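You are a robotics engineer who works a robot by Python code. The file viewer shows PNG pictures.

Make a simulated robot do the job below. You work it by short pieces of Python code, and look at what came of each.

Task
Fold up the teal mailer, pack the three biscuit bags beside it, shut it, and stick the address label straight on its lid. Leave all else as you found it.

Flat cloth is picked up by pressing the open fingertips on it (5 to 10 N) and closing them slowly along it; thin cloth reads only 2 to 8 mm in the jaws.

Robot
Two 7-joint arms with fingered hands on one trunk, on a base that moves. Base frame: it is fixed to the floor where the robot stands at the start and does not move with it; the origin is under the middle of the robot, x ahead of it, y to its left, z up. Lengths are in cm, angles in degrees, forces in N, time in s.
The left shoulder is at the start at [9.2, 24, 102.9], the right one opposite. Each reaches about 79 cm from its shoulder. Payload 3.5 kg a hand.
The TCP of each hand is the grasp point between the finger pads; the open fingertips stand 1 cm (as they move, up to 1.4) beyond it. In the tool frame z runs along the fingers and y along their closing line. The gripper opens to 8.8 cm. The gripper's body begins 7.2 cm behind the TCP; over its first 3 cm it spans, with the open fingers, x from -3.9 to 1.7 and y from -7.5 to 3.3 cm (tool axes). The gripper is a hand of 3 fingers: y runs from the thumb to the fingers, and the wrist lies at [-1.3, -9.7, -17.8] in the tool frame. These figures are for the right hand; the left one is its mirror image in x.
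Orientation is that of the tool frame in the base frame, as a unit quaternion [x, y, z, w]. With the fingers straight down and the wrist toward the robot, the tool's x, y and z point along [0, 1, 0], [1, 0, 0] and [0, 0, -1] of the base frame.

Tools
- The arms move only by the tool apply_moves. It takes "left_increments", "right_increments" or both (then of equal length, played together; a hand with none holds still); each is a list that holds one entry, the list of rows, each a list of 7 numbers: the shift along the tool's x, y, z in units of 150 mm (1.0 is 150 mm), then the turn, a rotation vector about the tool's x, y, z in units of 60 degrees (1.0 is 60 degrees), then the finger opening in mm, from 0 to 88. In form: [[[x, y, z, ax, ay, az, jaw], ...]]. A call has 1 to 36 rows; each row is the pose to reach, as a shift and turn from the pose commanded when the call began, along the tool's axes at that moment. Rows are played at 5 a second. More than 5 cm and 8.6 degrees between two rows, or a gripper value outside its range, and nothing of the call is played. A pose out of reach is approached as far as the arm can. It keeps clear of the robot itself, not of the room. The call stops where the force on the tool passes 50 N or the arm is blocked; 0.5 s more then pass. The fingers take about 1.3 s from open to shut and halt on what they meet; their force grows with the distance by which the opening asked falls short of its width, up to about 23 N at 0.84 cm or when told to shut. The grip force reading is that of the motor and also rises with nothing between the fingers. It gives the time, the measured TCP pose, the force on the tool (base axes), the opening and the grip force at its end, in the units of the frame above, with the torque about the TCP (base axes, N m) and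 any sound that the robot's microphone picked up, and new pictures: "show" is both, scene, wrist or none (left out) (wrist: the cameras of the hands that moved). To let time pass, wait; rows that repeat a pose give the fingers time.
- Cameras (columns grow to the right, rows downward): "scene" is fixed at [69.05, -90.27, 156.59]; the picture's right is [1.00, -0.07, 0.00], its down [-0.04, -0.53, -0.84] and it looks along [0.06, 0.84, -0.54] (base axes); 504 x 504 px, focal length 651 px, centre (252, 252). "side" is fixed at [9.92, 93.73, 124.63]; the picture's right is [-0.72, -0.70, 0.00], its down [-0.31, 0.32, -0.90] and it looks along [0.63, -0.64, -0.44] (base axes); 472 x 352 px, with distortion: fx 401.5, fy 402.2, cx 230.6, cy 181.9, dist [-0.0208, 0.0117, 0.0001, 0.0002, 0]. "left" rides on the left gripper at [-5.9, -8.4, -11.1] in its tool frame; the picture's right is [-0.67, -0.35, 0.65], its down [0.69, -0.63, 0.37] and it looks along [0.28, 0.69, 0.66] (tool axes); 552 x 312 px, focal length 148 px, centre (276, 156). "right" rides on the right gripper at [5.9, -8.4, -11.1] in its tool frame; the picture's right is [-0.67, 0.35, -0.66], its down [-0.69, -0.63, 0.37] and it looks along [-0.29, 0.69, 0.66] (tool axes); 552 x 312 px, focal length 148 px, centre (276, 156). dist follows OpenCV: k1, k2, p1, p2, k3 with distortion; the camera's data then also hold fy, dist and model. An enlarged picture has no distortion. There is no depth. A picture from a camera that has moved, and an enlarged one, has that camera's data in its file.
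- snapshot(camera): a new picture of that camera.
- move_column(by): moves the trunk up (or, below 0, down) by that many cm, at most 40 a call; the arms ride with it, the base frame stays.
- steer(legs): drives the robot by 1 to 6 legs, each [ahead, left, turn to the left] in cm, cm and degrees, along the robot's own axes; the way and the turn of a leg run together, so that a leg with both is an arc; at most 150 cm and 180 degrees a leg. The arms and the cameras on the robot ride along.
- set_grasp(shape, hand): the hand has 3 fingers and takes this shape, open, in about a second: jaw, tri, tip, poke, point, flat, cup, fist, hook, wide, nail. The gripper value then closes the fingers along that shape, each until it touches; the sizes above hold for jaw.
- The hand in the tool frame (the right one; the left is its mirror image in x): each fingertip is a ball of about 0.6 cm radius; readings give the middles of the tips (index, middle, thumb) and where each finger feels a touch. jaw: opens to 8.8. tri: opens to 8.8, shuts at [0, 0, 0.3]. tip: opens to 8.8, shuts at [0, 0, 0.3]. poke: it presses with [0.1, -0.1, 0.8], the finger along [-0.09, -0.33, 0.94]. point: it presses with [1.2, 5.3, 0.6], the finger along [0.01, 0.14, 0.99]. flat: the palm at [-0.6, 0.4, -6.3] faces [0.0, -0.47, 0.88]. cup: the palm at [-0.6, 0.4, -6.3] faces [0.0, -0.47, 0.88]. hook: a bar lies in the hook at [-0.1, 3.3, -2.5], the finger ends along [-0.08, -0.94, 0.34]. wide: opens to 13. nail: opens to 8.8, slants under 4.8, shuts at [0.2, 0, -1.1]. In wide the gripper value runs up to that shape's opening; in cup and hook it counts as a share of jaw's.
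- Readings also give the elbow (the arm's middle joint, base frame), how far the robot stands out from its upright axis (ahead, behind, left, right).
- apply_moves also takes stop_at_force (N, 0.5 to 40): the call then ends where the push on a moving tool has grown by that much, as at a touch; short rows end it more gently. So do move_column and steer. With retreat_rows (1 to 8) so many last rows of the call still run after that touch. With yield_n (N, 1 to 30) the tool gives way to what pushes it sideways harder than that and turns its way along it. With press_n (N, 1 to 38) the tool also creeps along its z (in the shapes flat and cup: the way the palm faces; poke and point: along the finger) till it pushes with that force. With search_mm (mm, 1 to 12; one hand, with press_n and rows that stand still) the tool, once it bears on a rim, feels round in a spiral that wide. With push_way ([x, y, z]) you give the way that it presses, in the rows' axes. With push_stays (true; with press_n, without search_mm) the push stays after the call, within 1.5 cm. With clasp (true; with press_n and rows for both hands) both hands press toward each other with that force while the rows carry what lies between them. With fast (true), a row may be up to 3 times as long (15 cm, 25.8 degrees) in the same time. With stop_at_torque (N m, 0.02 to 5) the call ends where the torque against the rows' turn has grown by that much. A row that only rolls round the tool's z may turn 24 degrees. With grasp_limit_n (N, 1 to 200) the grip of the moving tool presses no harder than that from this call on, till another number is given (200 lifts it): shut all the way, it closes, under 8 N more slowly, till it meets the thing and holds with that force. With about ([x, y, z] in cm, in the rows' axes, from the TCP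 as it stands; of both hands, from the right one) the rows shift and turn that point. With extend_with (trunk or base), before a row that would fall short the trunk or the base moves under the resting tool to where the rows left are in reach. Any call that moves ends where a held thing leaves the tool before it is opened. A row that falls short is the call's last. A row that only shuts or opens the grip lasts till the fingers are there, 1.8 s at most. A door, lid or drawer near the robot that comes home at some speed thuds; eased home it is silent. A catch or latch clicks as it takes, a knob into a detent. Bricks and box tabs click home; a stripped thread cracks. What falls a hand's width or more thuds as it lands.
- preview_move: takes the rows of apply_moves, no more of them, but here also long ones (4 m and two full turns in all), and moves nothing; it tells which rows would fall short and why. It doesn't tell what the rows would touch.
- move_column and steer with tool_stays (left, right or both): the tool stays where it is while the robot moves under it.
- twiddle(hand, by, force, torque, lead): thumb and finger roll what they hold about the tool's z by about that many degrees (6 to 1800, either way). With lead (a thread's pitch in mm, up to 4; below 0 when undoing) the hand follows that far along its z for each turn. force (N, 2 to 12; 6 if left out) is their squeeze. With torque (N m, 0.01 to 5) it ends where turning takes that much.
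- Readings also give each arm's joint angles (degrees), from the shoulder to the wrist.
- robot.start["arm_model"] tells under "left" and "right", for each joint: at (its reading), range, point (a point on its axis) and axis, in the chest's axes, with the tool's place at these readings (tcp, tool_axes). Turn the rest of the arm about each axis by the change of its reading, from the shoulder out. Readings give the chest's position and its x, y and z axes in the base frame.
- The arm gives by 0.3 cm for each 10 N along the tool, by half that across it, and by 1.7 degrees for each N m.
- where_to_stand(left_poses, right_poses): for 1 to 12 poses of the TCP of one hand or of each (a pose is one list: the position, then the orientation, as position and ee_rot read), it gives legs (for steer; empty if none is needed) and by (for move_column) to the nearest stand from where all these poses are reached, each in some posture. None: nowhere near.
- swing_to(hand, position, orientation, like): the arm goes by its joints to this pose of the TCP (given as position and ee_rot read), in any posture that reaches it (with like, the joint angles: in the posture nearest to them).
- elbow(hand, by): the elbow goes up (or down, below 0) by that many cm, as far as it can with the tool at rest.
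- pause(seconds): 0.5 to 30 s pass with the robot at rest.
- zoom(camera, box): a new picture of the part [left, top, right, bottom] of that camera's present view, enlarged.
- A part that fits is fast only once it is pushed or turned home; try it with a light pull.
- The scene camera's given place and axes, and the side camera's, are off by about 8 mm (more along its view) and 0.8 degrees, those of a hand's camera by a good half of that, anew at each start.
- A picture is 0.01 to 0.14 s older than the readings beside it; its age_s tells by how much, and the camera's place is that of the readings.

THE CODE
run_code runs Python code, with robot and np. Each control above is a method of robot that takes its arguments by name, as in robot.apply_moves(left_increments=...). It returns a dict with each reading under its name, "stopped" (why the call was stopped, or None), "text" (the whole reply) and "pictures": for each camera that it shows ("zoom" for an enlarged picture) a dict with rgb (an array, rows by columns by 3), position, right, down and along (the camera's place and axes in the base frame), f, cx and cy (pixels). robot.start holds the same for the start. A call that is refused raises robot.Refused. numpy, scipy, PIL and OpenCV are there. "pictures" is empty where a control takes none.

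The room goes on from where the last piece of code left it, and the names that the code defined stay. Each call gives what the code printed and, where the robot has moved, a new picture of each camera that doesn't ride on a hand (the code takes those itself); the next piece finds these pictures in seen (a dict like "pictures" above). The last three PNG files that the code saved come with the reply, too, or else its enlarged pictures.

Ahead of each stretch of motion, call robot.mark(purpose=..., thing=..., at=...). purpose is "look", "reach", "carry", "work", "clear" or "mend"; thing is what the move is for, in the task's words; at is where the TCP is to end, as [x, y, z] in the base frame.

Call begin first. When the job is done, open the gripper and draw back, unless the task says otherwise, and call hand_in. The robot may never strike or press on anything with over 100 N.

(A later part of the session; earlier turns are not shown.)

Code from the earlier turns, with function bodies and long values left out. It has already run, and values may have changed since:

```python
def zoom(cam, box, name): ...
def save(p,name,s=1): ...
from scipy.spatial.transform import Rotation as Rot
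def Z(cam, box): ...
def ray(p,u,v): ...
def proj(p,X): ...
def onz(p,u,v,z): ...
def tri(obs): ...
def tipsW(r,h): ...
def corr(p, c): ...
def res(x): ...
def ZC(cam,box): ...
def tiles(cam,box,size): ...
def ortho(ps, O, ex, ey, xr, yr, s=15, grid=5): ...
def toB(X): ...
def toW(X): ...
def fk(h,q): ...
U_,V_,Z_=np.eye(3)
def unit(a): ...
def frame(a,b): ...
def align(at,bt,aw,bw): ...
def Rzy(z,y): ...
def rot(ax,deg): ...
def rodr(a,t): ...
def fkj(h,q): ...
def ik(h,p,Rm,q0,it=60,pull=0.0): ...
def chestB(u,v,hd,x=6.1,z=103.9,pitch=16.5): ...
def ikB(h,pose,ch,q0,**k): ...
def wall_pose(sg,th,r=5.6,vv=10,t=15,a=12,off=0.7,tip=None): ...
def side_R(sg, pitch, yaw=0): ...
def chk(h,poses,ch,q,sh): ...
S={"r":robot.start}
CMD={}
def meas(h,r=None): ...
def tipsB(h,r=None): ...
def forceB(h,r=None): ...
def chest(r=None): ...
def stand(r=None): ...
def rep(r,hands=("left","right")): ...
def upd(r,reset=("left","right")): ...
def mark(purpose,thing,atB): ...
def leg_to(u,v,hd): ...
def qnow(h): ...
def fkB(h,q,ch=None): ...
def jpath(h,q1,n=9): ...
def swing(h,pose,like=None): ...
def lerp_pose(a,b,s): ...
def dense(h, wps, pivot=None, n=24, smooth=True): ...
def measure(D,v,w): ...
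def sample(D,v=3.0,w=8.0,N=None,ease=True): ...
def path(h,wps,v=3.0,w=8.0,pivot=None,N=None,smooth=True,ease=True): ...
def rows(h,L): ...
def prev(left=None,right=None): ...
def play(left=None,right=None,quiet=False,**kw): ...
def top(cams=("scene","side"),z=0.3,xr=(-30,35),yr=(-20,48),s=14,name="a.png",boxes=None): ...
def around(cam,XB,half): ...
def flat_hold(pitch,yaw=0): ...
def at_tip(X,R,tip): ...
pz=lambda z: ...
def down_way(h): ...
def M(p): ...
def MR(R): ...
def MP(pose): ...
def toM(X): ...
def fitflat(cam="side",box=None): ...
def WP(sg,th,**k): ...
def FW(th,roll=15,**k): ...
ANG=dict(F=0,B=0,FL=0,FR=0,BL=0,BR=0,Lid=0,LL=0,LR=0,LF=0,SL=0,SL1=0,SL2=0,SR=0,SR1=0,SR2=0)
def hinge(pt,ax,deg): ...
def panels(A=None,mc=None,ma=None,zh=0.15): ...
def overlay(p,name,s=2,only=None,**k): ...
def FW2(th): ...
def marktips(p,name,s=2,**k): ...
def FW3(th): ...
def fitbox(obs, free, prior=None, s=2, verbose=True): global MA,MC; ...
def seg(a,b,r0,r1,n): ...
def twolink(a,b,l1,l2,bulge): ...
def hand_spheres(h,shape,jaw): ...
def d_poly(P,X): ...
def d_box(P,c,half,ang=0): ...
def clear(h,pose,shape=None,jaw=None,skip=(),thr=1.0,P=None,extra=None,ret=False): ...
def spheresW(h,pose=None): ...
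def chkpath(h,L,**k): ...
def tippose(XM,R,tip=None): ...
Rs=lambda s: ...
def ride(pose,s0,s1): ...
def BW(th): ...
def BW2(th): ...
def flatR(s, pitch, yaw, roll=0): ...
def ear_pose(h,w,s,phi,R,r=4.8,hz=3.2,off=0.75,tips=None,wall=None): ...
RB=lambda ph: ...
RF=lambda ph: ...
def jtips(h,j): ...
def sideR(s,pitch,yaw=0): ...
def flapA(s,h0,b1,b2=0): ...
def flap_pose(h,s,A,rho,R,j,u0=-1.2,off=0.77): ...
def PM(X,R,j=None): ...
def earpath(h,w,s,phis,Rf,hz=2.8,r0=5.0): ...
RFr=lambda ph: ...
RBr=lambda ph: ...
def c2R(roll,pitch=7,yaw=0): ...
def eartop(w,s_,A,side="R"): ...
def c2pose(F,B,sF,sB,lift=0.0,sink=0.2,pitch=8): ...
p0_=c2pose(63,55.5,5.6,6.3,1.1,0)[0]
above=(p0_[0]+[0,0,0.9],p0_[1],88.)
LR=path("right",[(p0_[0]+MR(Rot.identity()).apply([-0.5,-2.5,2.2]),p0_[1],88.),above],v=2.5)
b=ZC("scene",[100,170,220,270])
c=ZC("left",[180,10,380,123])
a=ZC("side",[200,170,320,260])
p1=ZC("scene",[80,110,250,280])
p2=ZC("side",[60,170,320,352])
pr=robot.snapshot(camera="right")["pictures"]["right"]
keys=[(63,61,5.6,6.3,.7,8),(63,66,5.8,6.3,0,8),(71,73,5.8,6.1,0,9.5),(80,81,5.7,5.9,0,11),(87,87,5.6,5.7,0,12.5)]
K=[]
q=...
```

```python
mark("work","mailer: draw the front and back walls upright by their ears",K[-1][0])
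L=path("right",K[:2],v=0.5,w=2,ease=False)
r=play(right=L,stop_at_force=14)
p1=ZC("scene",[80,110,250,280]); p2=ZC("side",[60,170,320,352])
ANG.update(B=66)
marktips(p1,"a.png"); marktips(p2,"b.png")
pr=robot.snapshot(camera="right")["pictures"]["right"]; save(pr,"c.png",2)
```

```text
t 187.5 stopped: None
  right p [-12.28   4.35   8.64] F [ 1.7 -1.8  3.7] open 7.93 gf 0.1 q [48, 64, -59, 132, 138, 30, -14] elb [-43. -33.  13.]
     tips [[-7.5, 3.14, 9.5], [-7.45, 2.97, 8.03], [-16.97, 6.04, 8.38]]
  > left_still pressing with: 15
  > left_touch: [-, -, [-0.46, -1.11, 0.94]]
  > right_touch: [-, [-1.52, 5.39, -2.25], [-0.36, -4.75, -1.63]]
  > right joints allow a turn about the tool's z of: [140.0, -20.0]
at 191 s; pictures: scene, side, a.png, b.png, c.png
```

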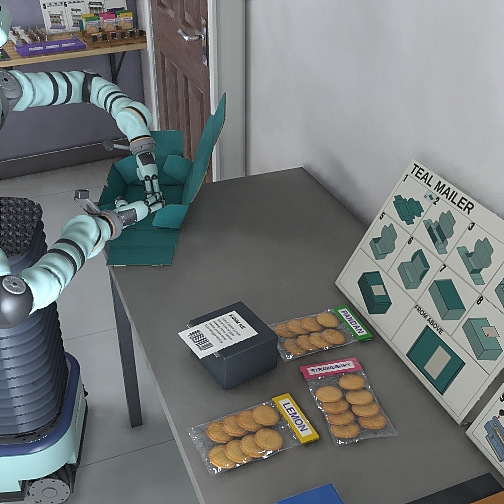

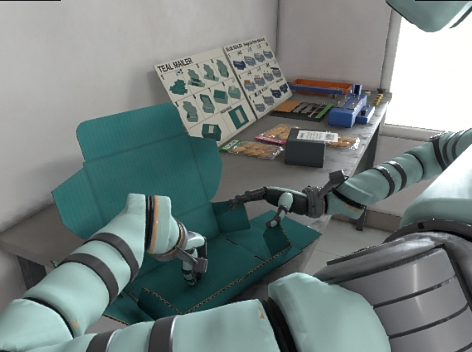

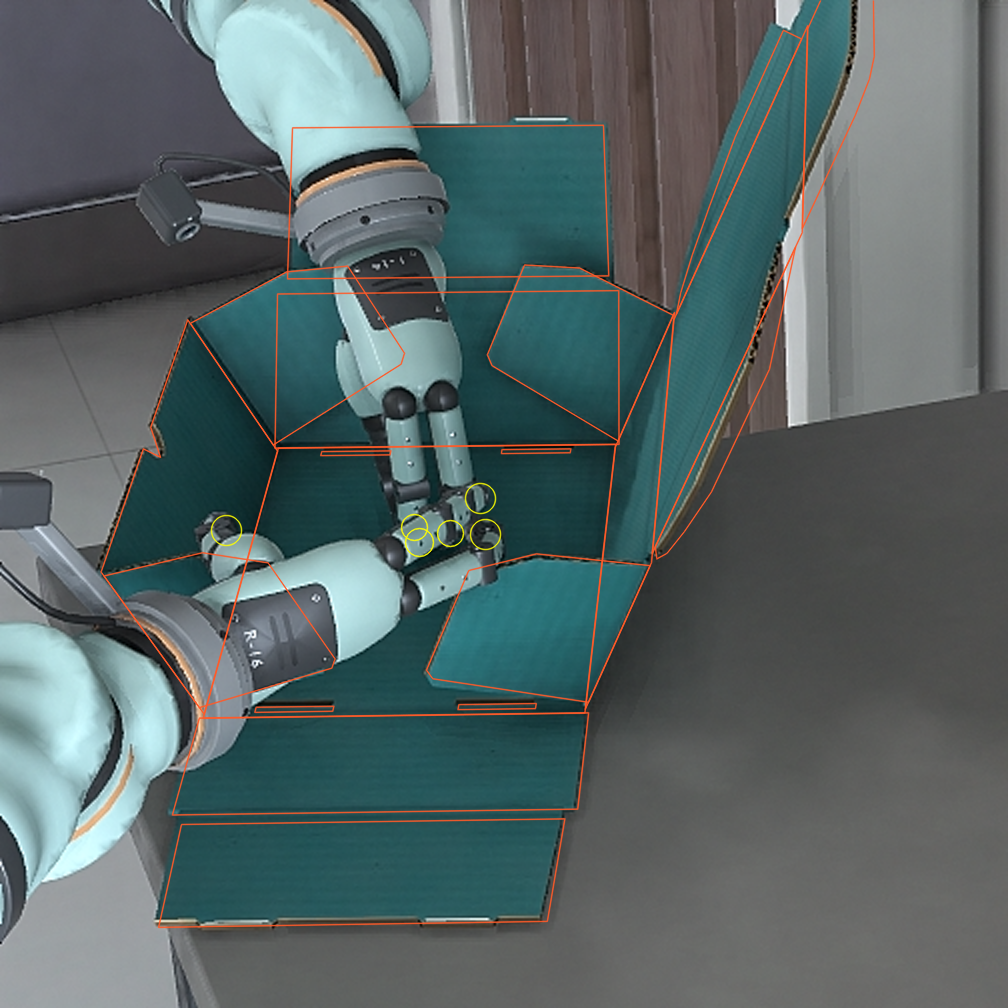

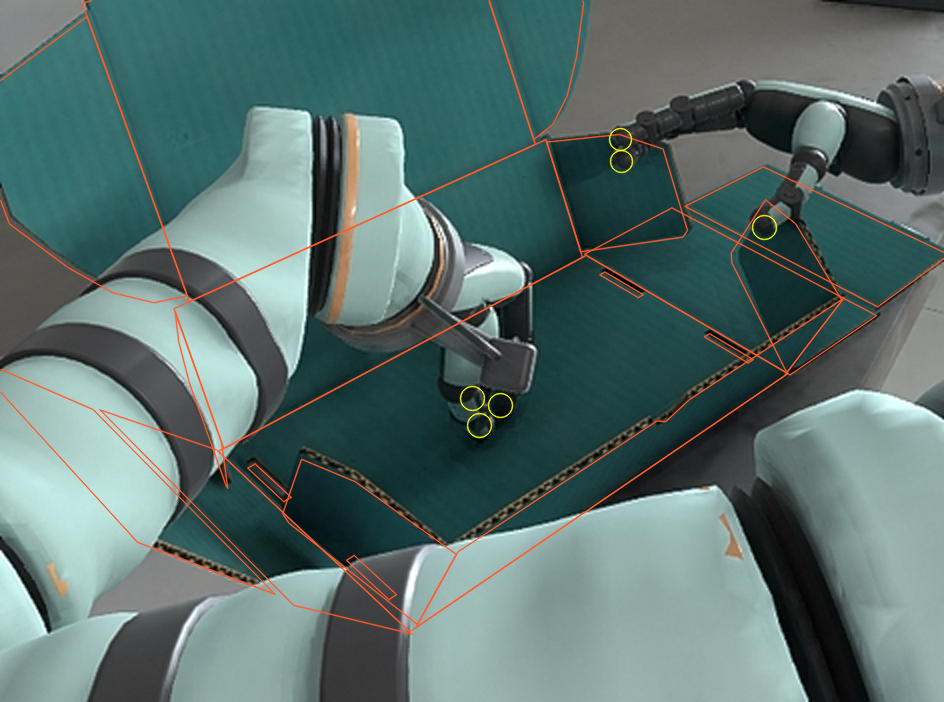

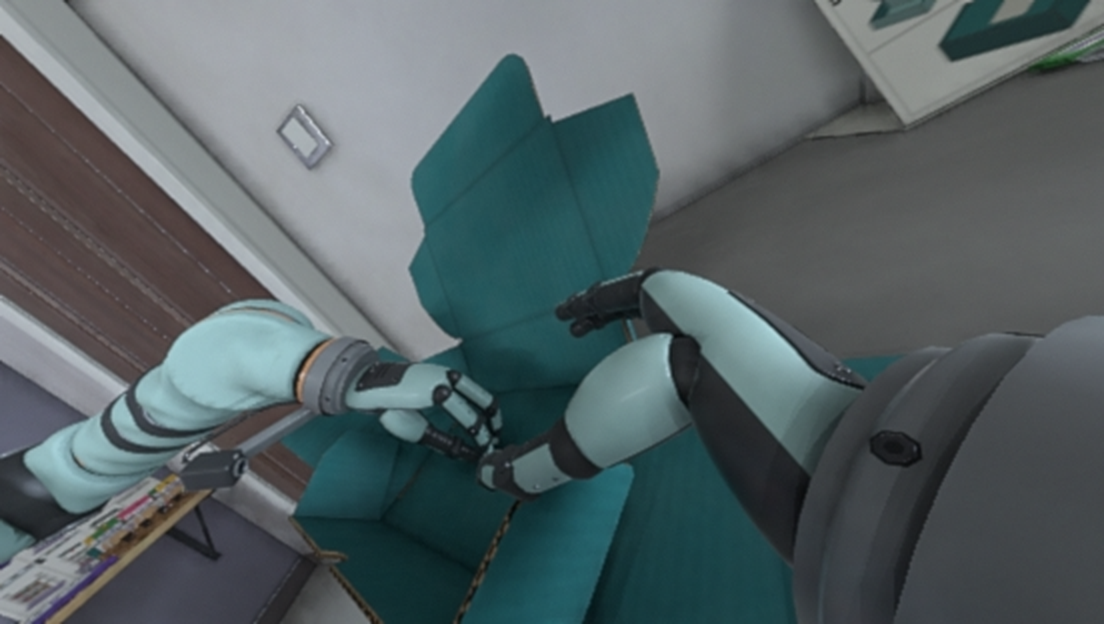

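```python
print(clear("left",meas("left"),P=panels(dict(ANG,F=90,B=92)),thr=2.5))
L=path("right",K[2:4],v=0.5,w=2,ease=False); print(len(L))
r=play(right=L,stop_at_force=14)
p1=ZC("scene",[80,110,250,280]); p2=ZC("side",[60,170,320,352])
ANG.update(B=81,F=80)
marktips(p1,"a.png"); marktips(p2,"b.png")
pr=robot.snapshot(camera="right")["pictures"]["right"]; save(pr,"c.png",2)
```

```text
{'base': ('thumbtip', 0.1), 'table': ('thumbtip', 0.4)}
5
t 194.7 stopped: None
  right p [-12.31   4.29   7.68] F [-0.3 -1.1  8.1] open 3.05 gf 15.1 q [48, 64, -60, 130, 135, 28, -15] elb [-43. -33.  13.]
     tips [[-10.29, 4.12, 8.48], [-10.17, 3.77, 7.12], [-13.96, 5.04, 7.92]]
  > left_still pressing with: 15
  > left_touch: [-, -, [-0.29, -1.08, 0.96]]
  > right_touch: [-, [-1.35, 4.07, -2.11], [-0.1, -2.8, -1.21]]
  > right joints allow a turn about the tool's z of: [140.0, -20.0]
at 195 s; pictures: scene, side, a.png, b.png, c.png
```

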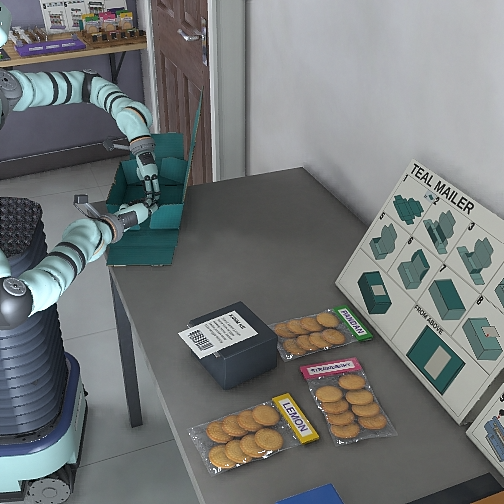

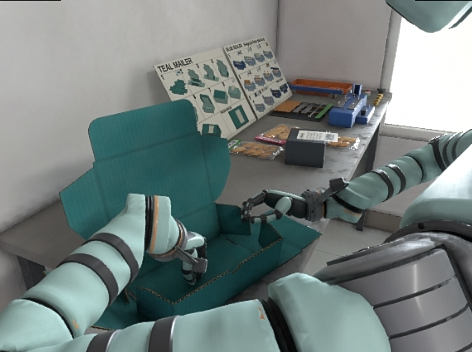

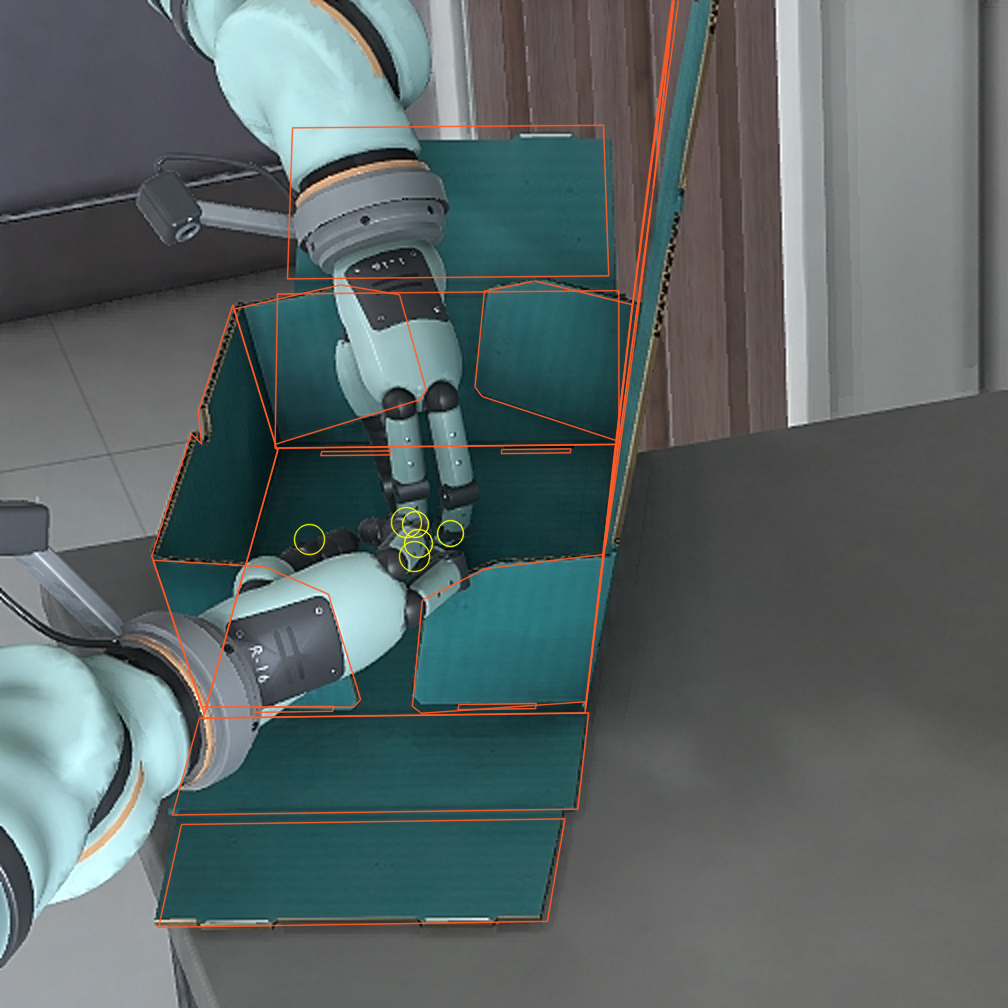

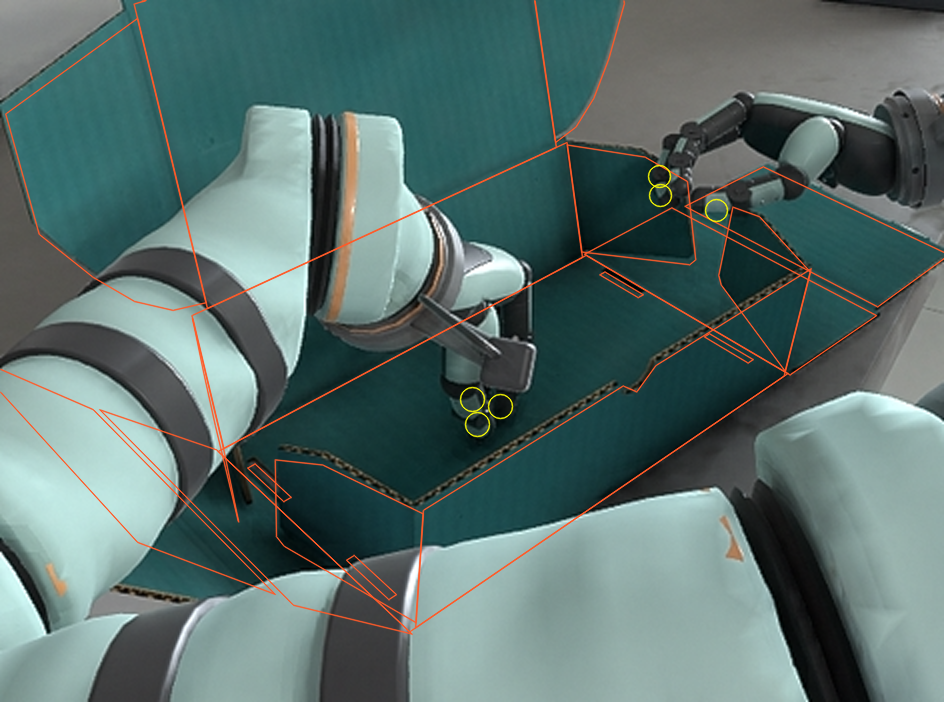

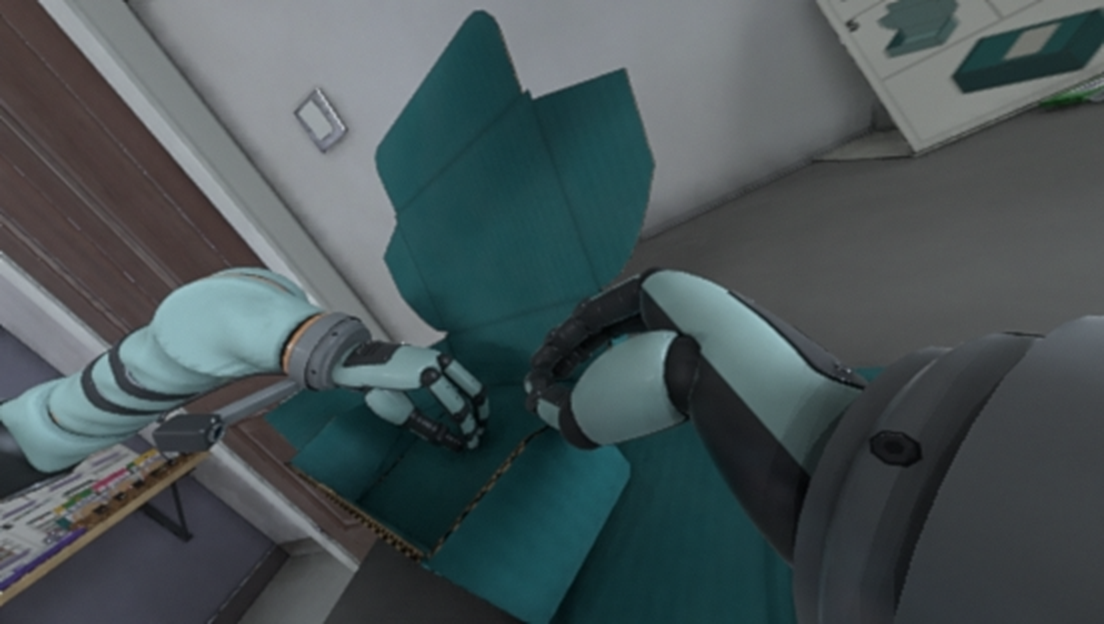

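```python
ps,A,roll=c2pose(88,88,5.6,5.7,0,0.45,12.5); print(toM(ps[0]),ps[2],roll)
L=path("right",[ps],v=0.35,w=2,ease=False); print(len(L))
r=play(right=L,stop_at_force=10)
p1=ZC("scene",[80,110,250,280]); p2=ZC("side",[60,170,320,352])
ANG.update(B=88,F=88,SL=41)
marktips(p1,"a.png"); marktips(p2,"b.png")
pr=robot.snapshot(camera="right")["pictures"]["right"]; save(pr,"c.png",2)
```

```text
[ -0.64988736 -11.78265837   6.6929752 ] 6.0 13.955126255340119
3
t 196.1 stopped: None
  right p [-12.13   4.19   6.93] F [-0.6 -1.2  8.3] open 0.78 gf 12.5 q [46, 62, -58, 128, 130, 26, -16] elb [-44. -32.  12.]
     tips [[-11.38, 4.39, 7.56], [-10.98, 3.88, 6.24], [-12.31, 4.26, 7.22]]
  > left_still pressing with: 15
  > left_touch: [-, -, [-0.37, -1.14, 1.0]]
  > right_touch: [-, [-1.39, 3.17, -1.95], [-0.29, -1.72, -1.56]]
  > right joints allow a turn about the tool's z of: [150.0, -10.0]
at 196 s; pictures: scene, side, a.png, b.png, c.png
```

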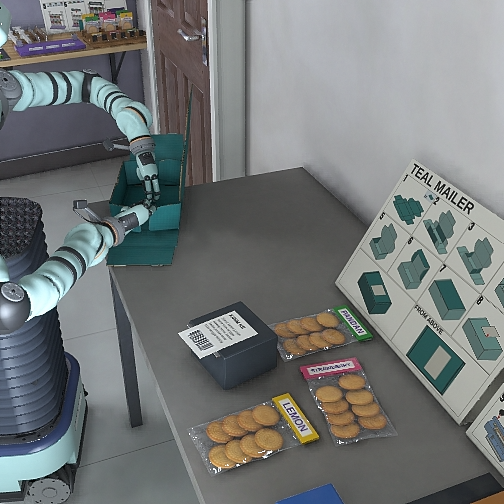

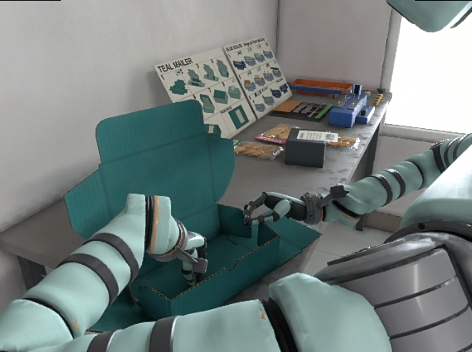

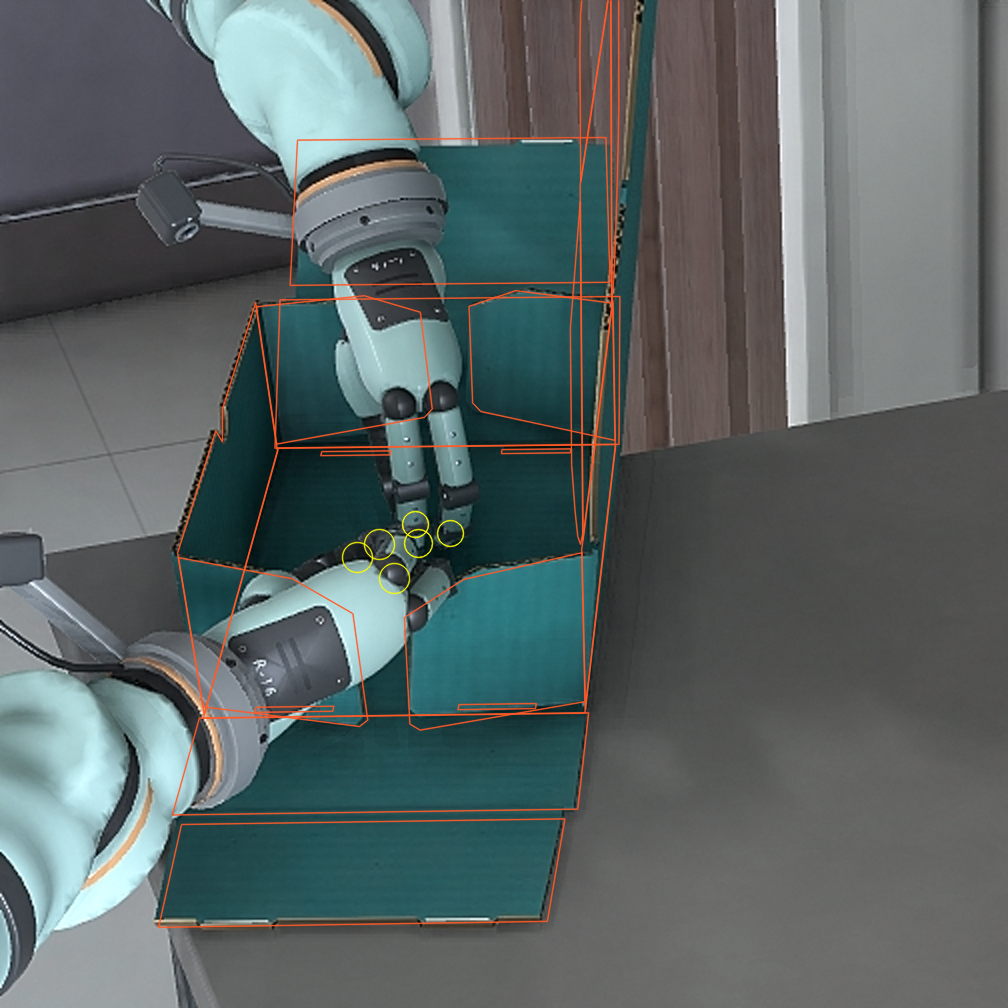

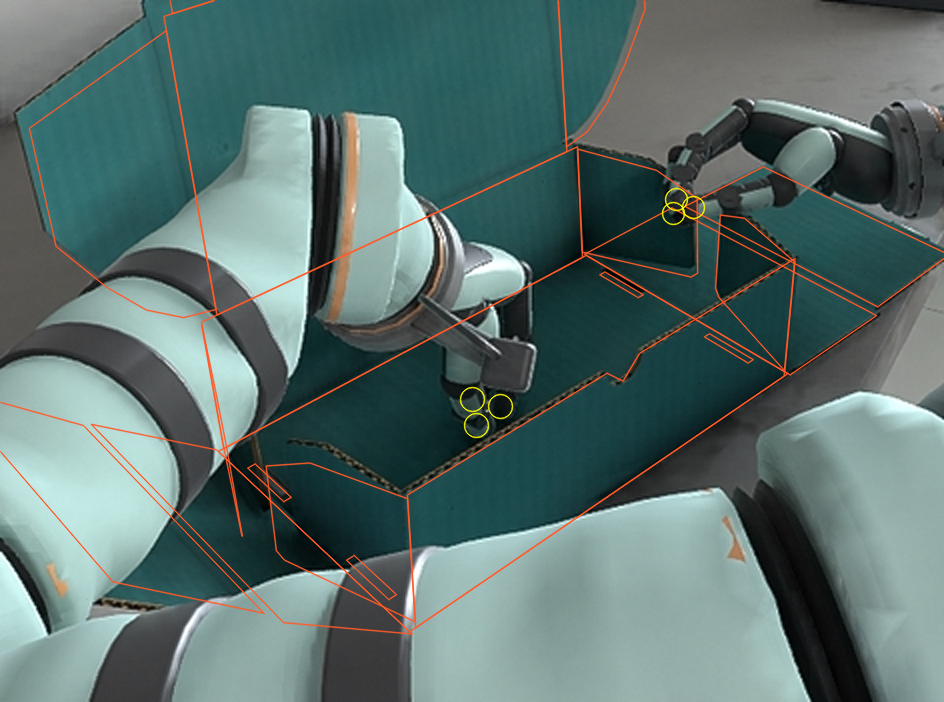

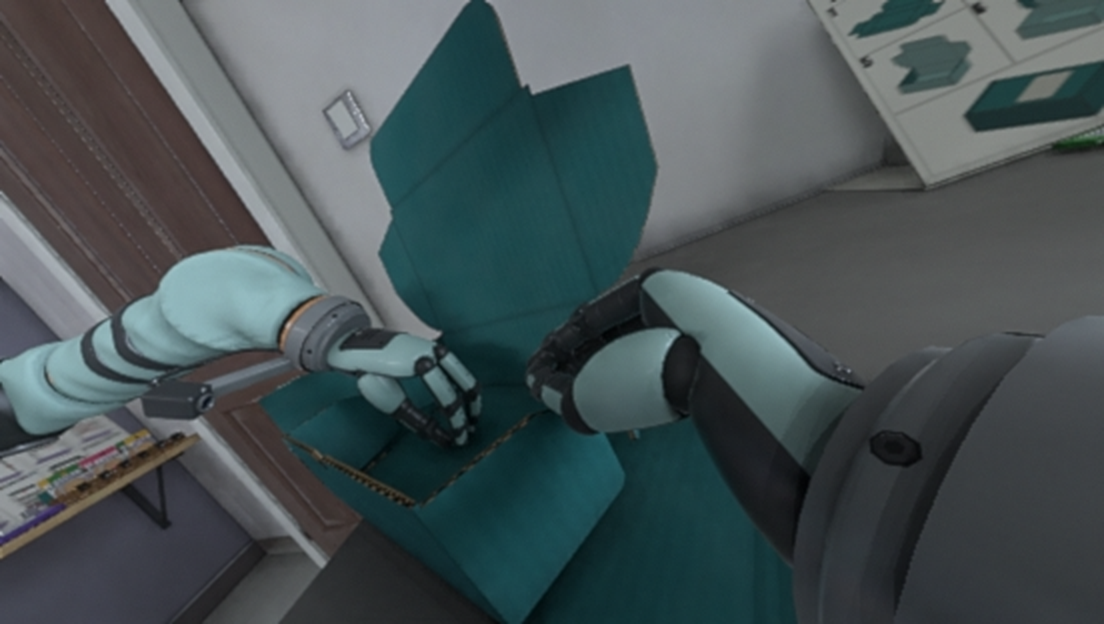

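```python
ANG.update(F=88,B=87,Lid=-2,SL=41,SL1=4,FL=82,BL=78)
print([ (j["range"]) for j in robot.start["arm_model"]["left"]["joints"]] if "joints" in robot.start["arm_model"]["left"] else robot.start["arm_model"]["left"])
Rl=meas("left")[1]; print(np.degrees((sideR(1,90,0).inv()*Rl).as_rotvec()), MR(Rot.identity()).inv().apply(Rl.apply(Z_)), MR(Rot.identity()).inv().apply(Rl.apply(V_)))
q=qnow("left"); ch=chest()
seq=[(41,4,5.7,12,20,80),(60,4,5.7,14,17,80),(75,4,5.7,17,14,80),(90,6,5.7,22,10,80),(90,20,5.5,28,8,80),(90,45,5.3,42,6,80),(90,70,5.2,54,4,80),(90,90,5.2,62,3,80),(90,120,5.2,72,2,70),(90,150,5.2,80,0,45),(90,170,5.0,84,0,22),(90,180,4.8,85,0,8)]
for h0,b,rho,pi,ya,j in seq:
    A=flapA(1,h0,b/2,b/2); ps=flap_pose("left",1,A,rho,sideR(1,pi,ya),j)
    q,e,J=ikB("left",ps[:2],ch,q)
    th=toM(ps[0]+ps[1].apply(jtips("left",j)[2]))
    print((h0,b),toM(ps[0]).round(1),"th",th.round(1),np.round(q).astype(int),np.round(e,2),clear("left",ps,P=panels(A),extra=spheresW("right"),thr=0.8))
```

```text
{'at': [-4.32, 94.84, 62.75, 121.56, 132.67, -112.81, 72.15], 'range': [[-66.0, 170.0], [-23.0, 147.0], [-147.0, 147.0], [2.0, 144.0], [-164.0, 164.0], [-164.0, 164.0], [-172.0, 172.0]], 'point': [[3.62, 17.17, 0.07], [3.47, 23.91, 0.08], [3.32, 32.91, 0.86], [4.46, 53.72, 5.13], [9.33, 50.79, 12.86], [18.1, 39.58, 26.1], [22.53, 39.59, 22.85]], 'axis': [[0.0013, -0.955, -0.2967], [0.9974, 0.0227, -0.0686], [0.0168, -0.9961, -0.0861], [0.8545, 0.059, -0.5161], [-0.4511, 0.5767, -0.6811], [-0.8911, -0.2649, -0.3685], [-0.8058, -0.0012, 0.5922]], 'slides': [False, False, False, False, False, False, False], 'tcp': [32.49, 38.34, 11.85], 'tool_axes': [[-0.0002, 1.0, 0.0017], [0.9579, -0.0003, 0.2872], [0.2872, 0.0017, -0.9579]]}
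[ -3.45339417   0.97589207 -25.36530536] [ 0.02959158 -0.05457702 -0.99807098] [ 0.42759948 -0.90184011  0.06199267]
(41, 4) [-1.8 23.7  4.4] th [-2.1 24.6 -0.2] [ 19  51  -3  73 -44 103  43] 0.0 {'IL': ('indextip', -0.0)}
(60, 4) [-1.8 20.5  7.4] th [-2.1 21.5  2.9] [ 18  52  -3  83 -41  94  52] 0.01 {'IL': ('indextip', -0.0)}
(75, 4) [-1.8 17.5  9. ] th [-2.1 18.7  4.5] [ 20  54  -4  89 -41  87  57] 0.0 {'IL': ('indextip', -0.0)}
(90, 6) [-1.7 14.1  9.8] th [-2.  15.7  5.4] [ 23  56  -7  94 -43  82  63] 0.0 {'IL': ('indextip', -0.0)}
(90, 20) [-1.7 13.1  9.7] th [-2.  15.2  5.5] [ 25  59 -10  96 -45  80  67] 0.0 {'IL': ('indextip', -0.0)}
(90, 45) [-1.7 11.8  9.2] th [-2.1 14.8  5.6] [ 30  66 -15 101 -51  75  76] 0.01 {'IL': ('indextip', -0.0)}
(90, 70) [-1.7 10.8  8.1] th [-1.9 14.5  5.2] [ 37  71 -22 104 -59  72  84] 0.01 {'IL': ('indextip', -0.0)}
(90, 90) [-1.6 10.5  6.8] th [-1.8 14.5  4.5] [ 42  73 -27 105 -65  71  89] 0.0 {'IL': ('middletip', -0.0)}
(90, 120) [-1.5 10.5  4.9] th [-1.7 14.4  3.5] [ 49  74 -34 107 -74  71  95] 0.0 {'IL': ('middletip', -0.0)}
(90, 150) [-1.4 10.9  3.3] th [-1.4 13.7  2.6] [ 54  74 -40 107 -81  73  98] 0.0 {'IL': ('indextip', -0.0)}
(90, 170) [-1.4 11.3  2.8] th [-1.4 13.1  2.4] [ 56  74 -42 108 -85  74 100] 0.0 {'FL': ('thumbtip', 0.6), 'SL': ('thumbtip', 0.3), 'IL': ('indextip', -0.0)}
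(90, 180) [-1.4 11.5  2.8] th [-1.4 12.5  2.5] [ 57  75 -43 108 -86  75 101] 0.01 {'FL': ('thumbtip', 0.1), 'SL': ('thumbtip', -0.2), 'IL': ('indextip', 0.0)}
at 196 s; pictures: none, as the robot has not moved
```

```python
upd(S["r"],("left",))
A0=flapA(1,41,2,2)
st=flap_pose("left",1,A0,5.6,sideR(1,14,20),80.,off=1.9)
W=[PM([0,2.6,6],sideR(1,90,24),4.),PM([-1,8,12.5],sideR(1,80,22),10.),PM([-1.8,17,15.2],sideR(1,62,20),25.),PM([-2.5,26,13.5],sideR(1,42,20),50.),PM([-2.8,28.8,7.5],sideR(1,24,20),72.),PM([-2.4,27,4.0],sideR(1,16,20),80.),st]
L=path("left",W,v=3.2,w=7.5); print(len(L),toM(st[0]))
chkpath("left",L,extra=spheresW("right"),thr=1.5)
prev(left=L)
q=qnow("left")
for ps in L:
    q,e,J=ikB("left",ps[:2],chest(),q); print(toM(ps[0]).round(1),np.round(q).astype(int),round(e,2))
```

```text
16 [-1.85359511 24.62095672  3.56166724]
   row 15 {'IL': ('indextip', 1.1)}
every row is in reach
left fingertips at the last pose, as now bent (base frame): [[52.1, 81.3, 81.6], [53.5, 81.8, 81.6], [52.4, 81.9, 80.0]]
[-0.1  2.   2.9] [  69   67  -55  120 -115   60  161] 0.0
[-0.   2.6  6. ] [  73   69  -54  120 -111   65  158] 0.0
[-0.2  3.9  8.7] [  72   73  -49  121 -104   63  154] 0.0
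[-0.6  6.  11. ] [ 68  79 -44 122 -95  61 148] 0.0
[-1.1  8.5 12.8] [ 62  85 -38 121 -83  57 139] 0.01
[-1.4 11.4 14. ] [ 52  90 -30 119 -68  54 124] 0.02
[-1.6 14.4 14.9] [ 40  94 -21 115 -52  54 108] 0.01
[-1.8 17.4 15.2] [ 26  96 -11 110 -40  57  91] 0.01
[-2.1 20.5 14.9] [ 16  94  -4 104 -33  64  78] 0.02
[-2.3 23.6 14.4] [ 11  90  -1  98 -31  72  69] 0.02
[-2.5 26.1 13.4] [ 11  84  -1  91 -32  81  61] 0.01
[-2.7 27.7 11.4] [ 13  78  -4  84 -33  89  54] 0.01
[-2.8 28.7  8.5] [ 16  71  -7  77 -35  98  46] 0.01
[-2.7 28.3  5.6] [ 19  64 -10  71 -38 105  40] 0.01
[-2.2 26.1  3.7] [ 20  58 -11  69 -38 106  37] 0.0
[-1.9 24.6  3.6] [ 20  57 -12  71 -37 103  37] 0.0
at 196 s; pictures: scene, side
```

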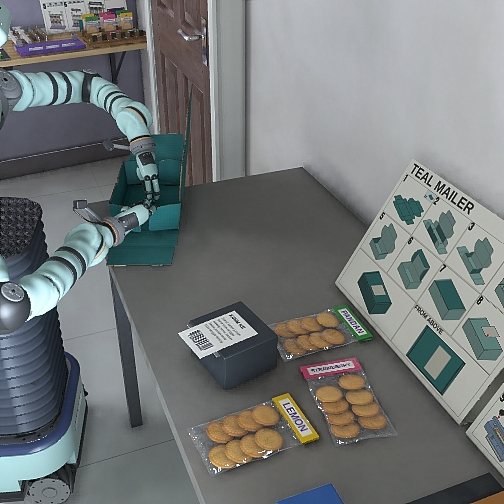

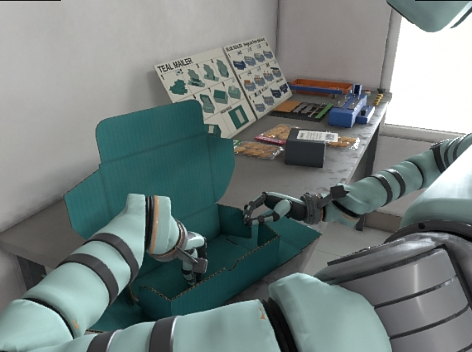

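```python
mark("reach","mailer: left side flap",st[0])
r=play(left=L); rep(r,["right"])
p1=ZC("scene",[80,110,250,280]); p2=ZC("side",[60,170,320,352])
marktips(p1,"a.png"); marktips(p2,"b.png")
pl=robot.snapshot(camera="left")["pictures"]["left"]; save(pl,"c.png",2)
```

```text
t 200.1 stopped: None
  left p [-1.7  39.42  2.97] F [-0.5 -0.2 -0.4] open 8.05 gf 0.2 q [19, 54, -8, 71, -41, 104, 39] elb [-28.  61.   7.]
     tips [[-2.17, 38.02, 7.31], [-0.72, 38.1, 7.33], [-1.73, 40.26, -1.67]]
  > right_touch: [-, [-1.46, 3.1, -1.99], [-0.33, -1.67, -1.52]]
  > left joints allow a turn about the tool's z of: [260.0, -130.0]
t 200.1 stopped: None
  right p [-11.95   4.22   6.91] F [ 0.2 -3.  11. ] open 0.44 gf 0.6 q [46, 62, -58, 128, 130, 26, -16] elb [-44. -33.  12.]
     tips [[-11.04, 4.41, 7.59], [-10.95, 4.09, 6.14], [-12.25, 4.52, 7.13]]
  > right_touch: [-, [-1.46, 3.1, -1.99], [-0.33, -1.67, -1.52]]
  > left joints allow a turn about the tool's z of: [260.0, -130.0]
at 200 s; pictures: scene, side, a.png, b.png, c.png
```

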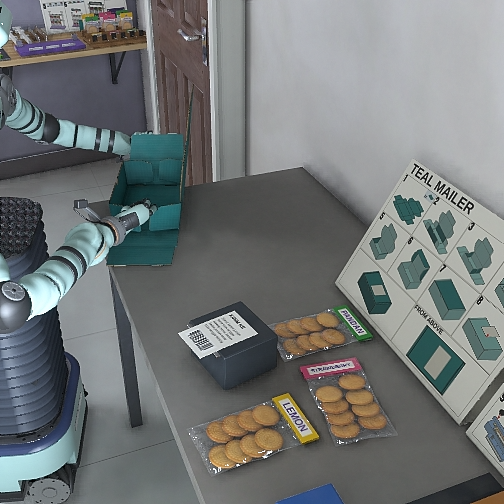

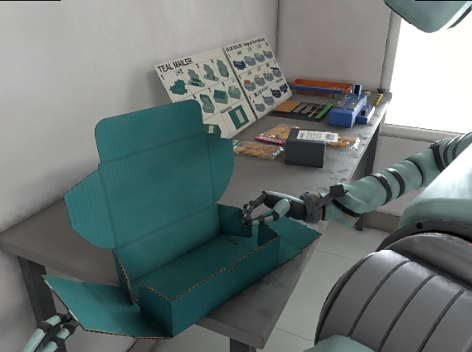

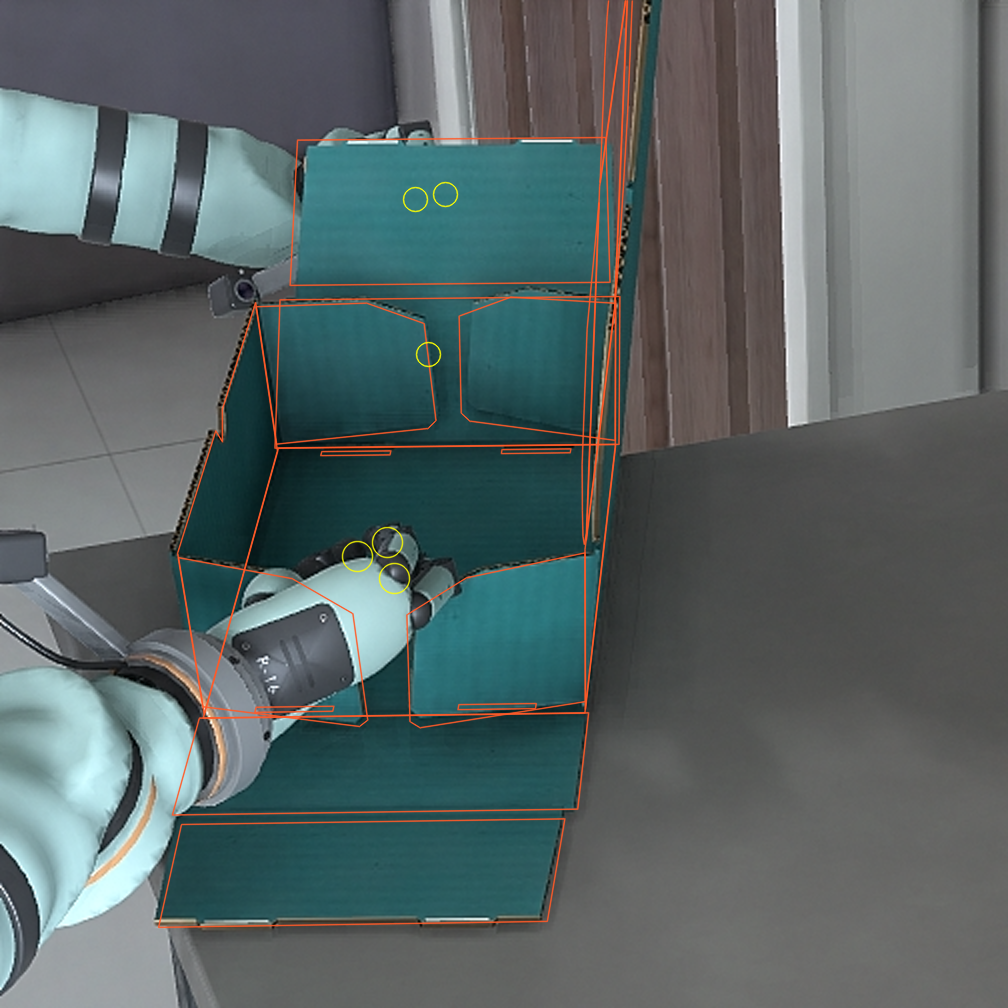

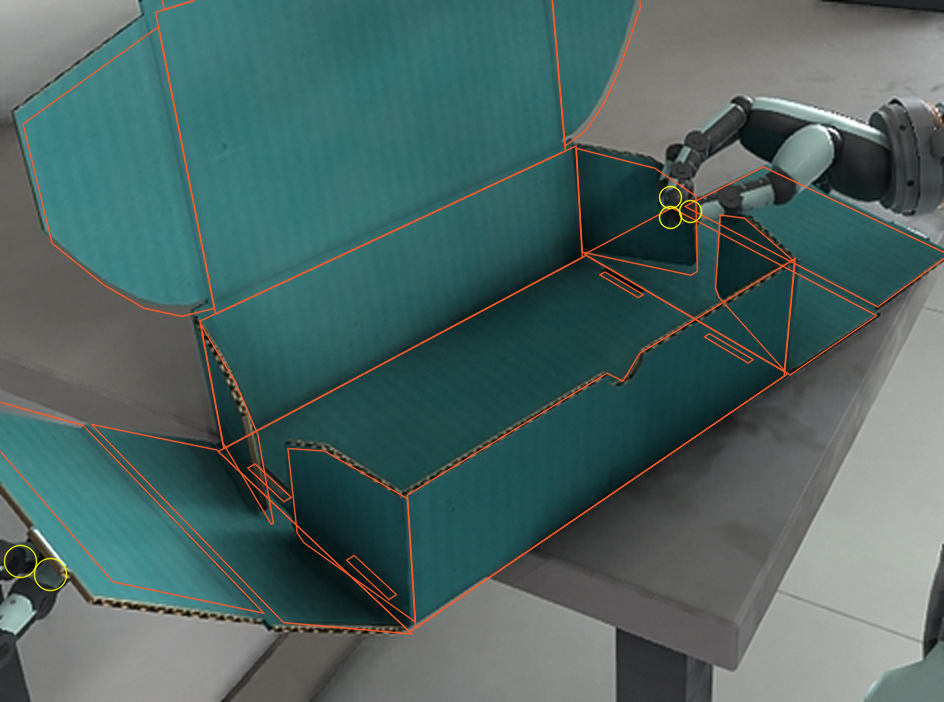

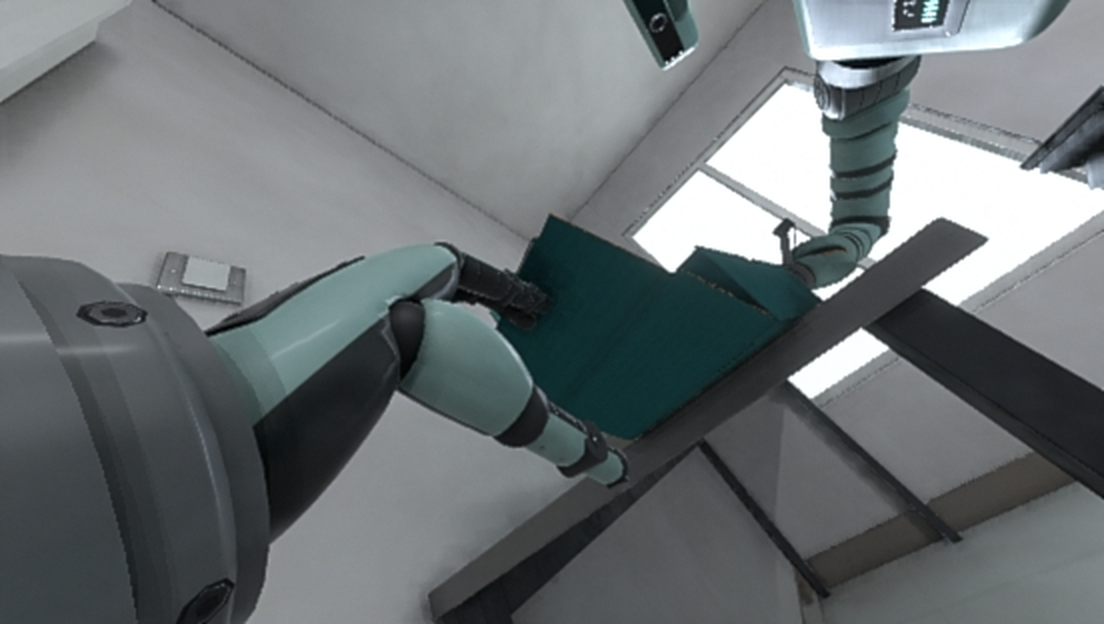

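```python
ANG.update(SL=37,SL1=2)
seq=[(40,2,5.9,14,20,80),(50,2,6.1,14,19,80),(60,3,6.2,15,17,80),(70,3,6.2,16,15,80),(80,4,6.1,18,13,80),(90,5,5.9,21,10,80),(91,17,5.6,26,8,80),(91,33,5.4,34,7,80),(91,50,5.3,43,6,80)]
W=[flap_pose("left",1,flapA(1,h0,b/2,b/2),rho,sideR(1,pi,ya),float(j),off=0.65) for h0,b,rho,pi,ya,j in seq]
L=path("left",W,v=1.0,w=3.5); print(len(L))
mark("work","mailer: roll the left side wall over the ears",W[-1][0])
r=play(left=L,stop_at_force=9); rep(r,["right"])
ANG.update(flapA(1,90,25,25))
p1=ZC("scene",[80,110,250,280]); p2=ZC("side",[60,170,320,352])
marktips(p1,"a.png"); marktips(p2,"b.png")
pl=robot.snapshot(camera="left")["pictures"]["left"]; save(pl,"c.png",2)
```

```text
21
t 207.4 stopped: None
  left p [-5.72 26.38  8.27] F [1.3 0.5 1.1] open 7.84 gf 0.1 q [32, 69, -19, 102, -47, 71, 74] elb [-24.  63.  14.]
     tips [[-6.88, 23.32, 11.44], [-5.52, 22.98, 11.45], [-5.06, 29.28, 4.6]]
  > left_touch: [[-0.56, 4.36, 0.75], [0.59, 4.78, 1.06], -]
  > right_touch: [-, [-1.37, 3.06, -2.14], [-0.32, -1.75, -1.49]]
  > left joints allow a turn about the tool's z of: [360.0, -70.0]
t 207.4 stopped: None
  right p [-11.94   4.23   6.89] F [ 0.4 -3.7  9.8] open 0.44 gf 0.9 q [46, 62, -58, 128, 130, 26, -16] elb [-44. -33.  12.]
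     tips [[-11.03, 4.41, 7.57], [-10.93, 4.09, 6.12], [-12.24, 4.52, 7.11]]
  > left_touch: [[-0.56, 4.36, 0.75], [0.59, 4.78, 1.06], -]
  > right_touch: [-, [-1.37, 3.06, -2.14], [-0.32, -1.75, -1.49]]
  > left joints allow a turn about the tool's z of: [360.0, -70.0]
at 207 s; pictures: scene, side, a.png, b.png, c.png
```

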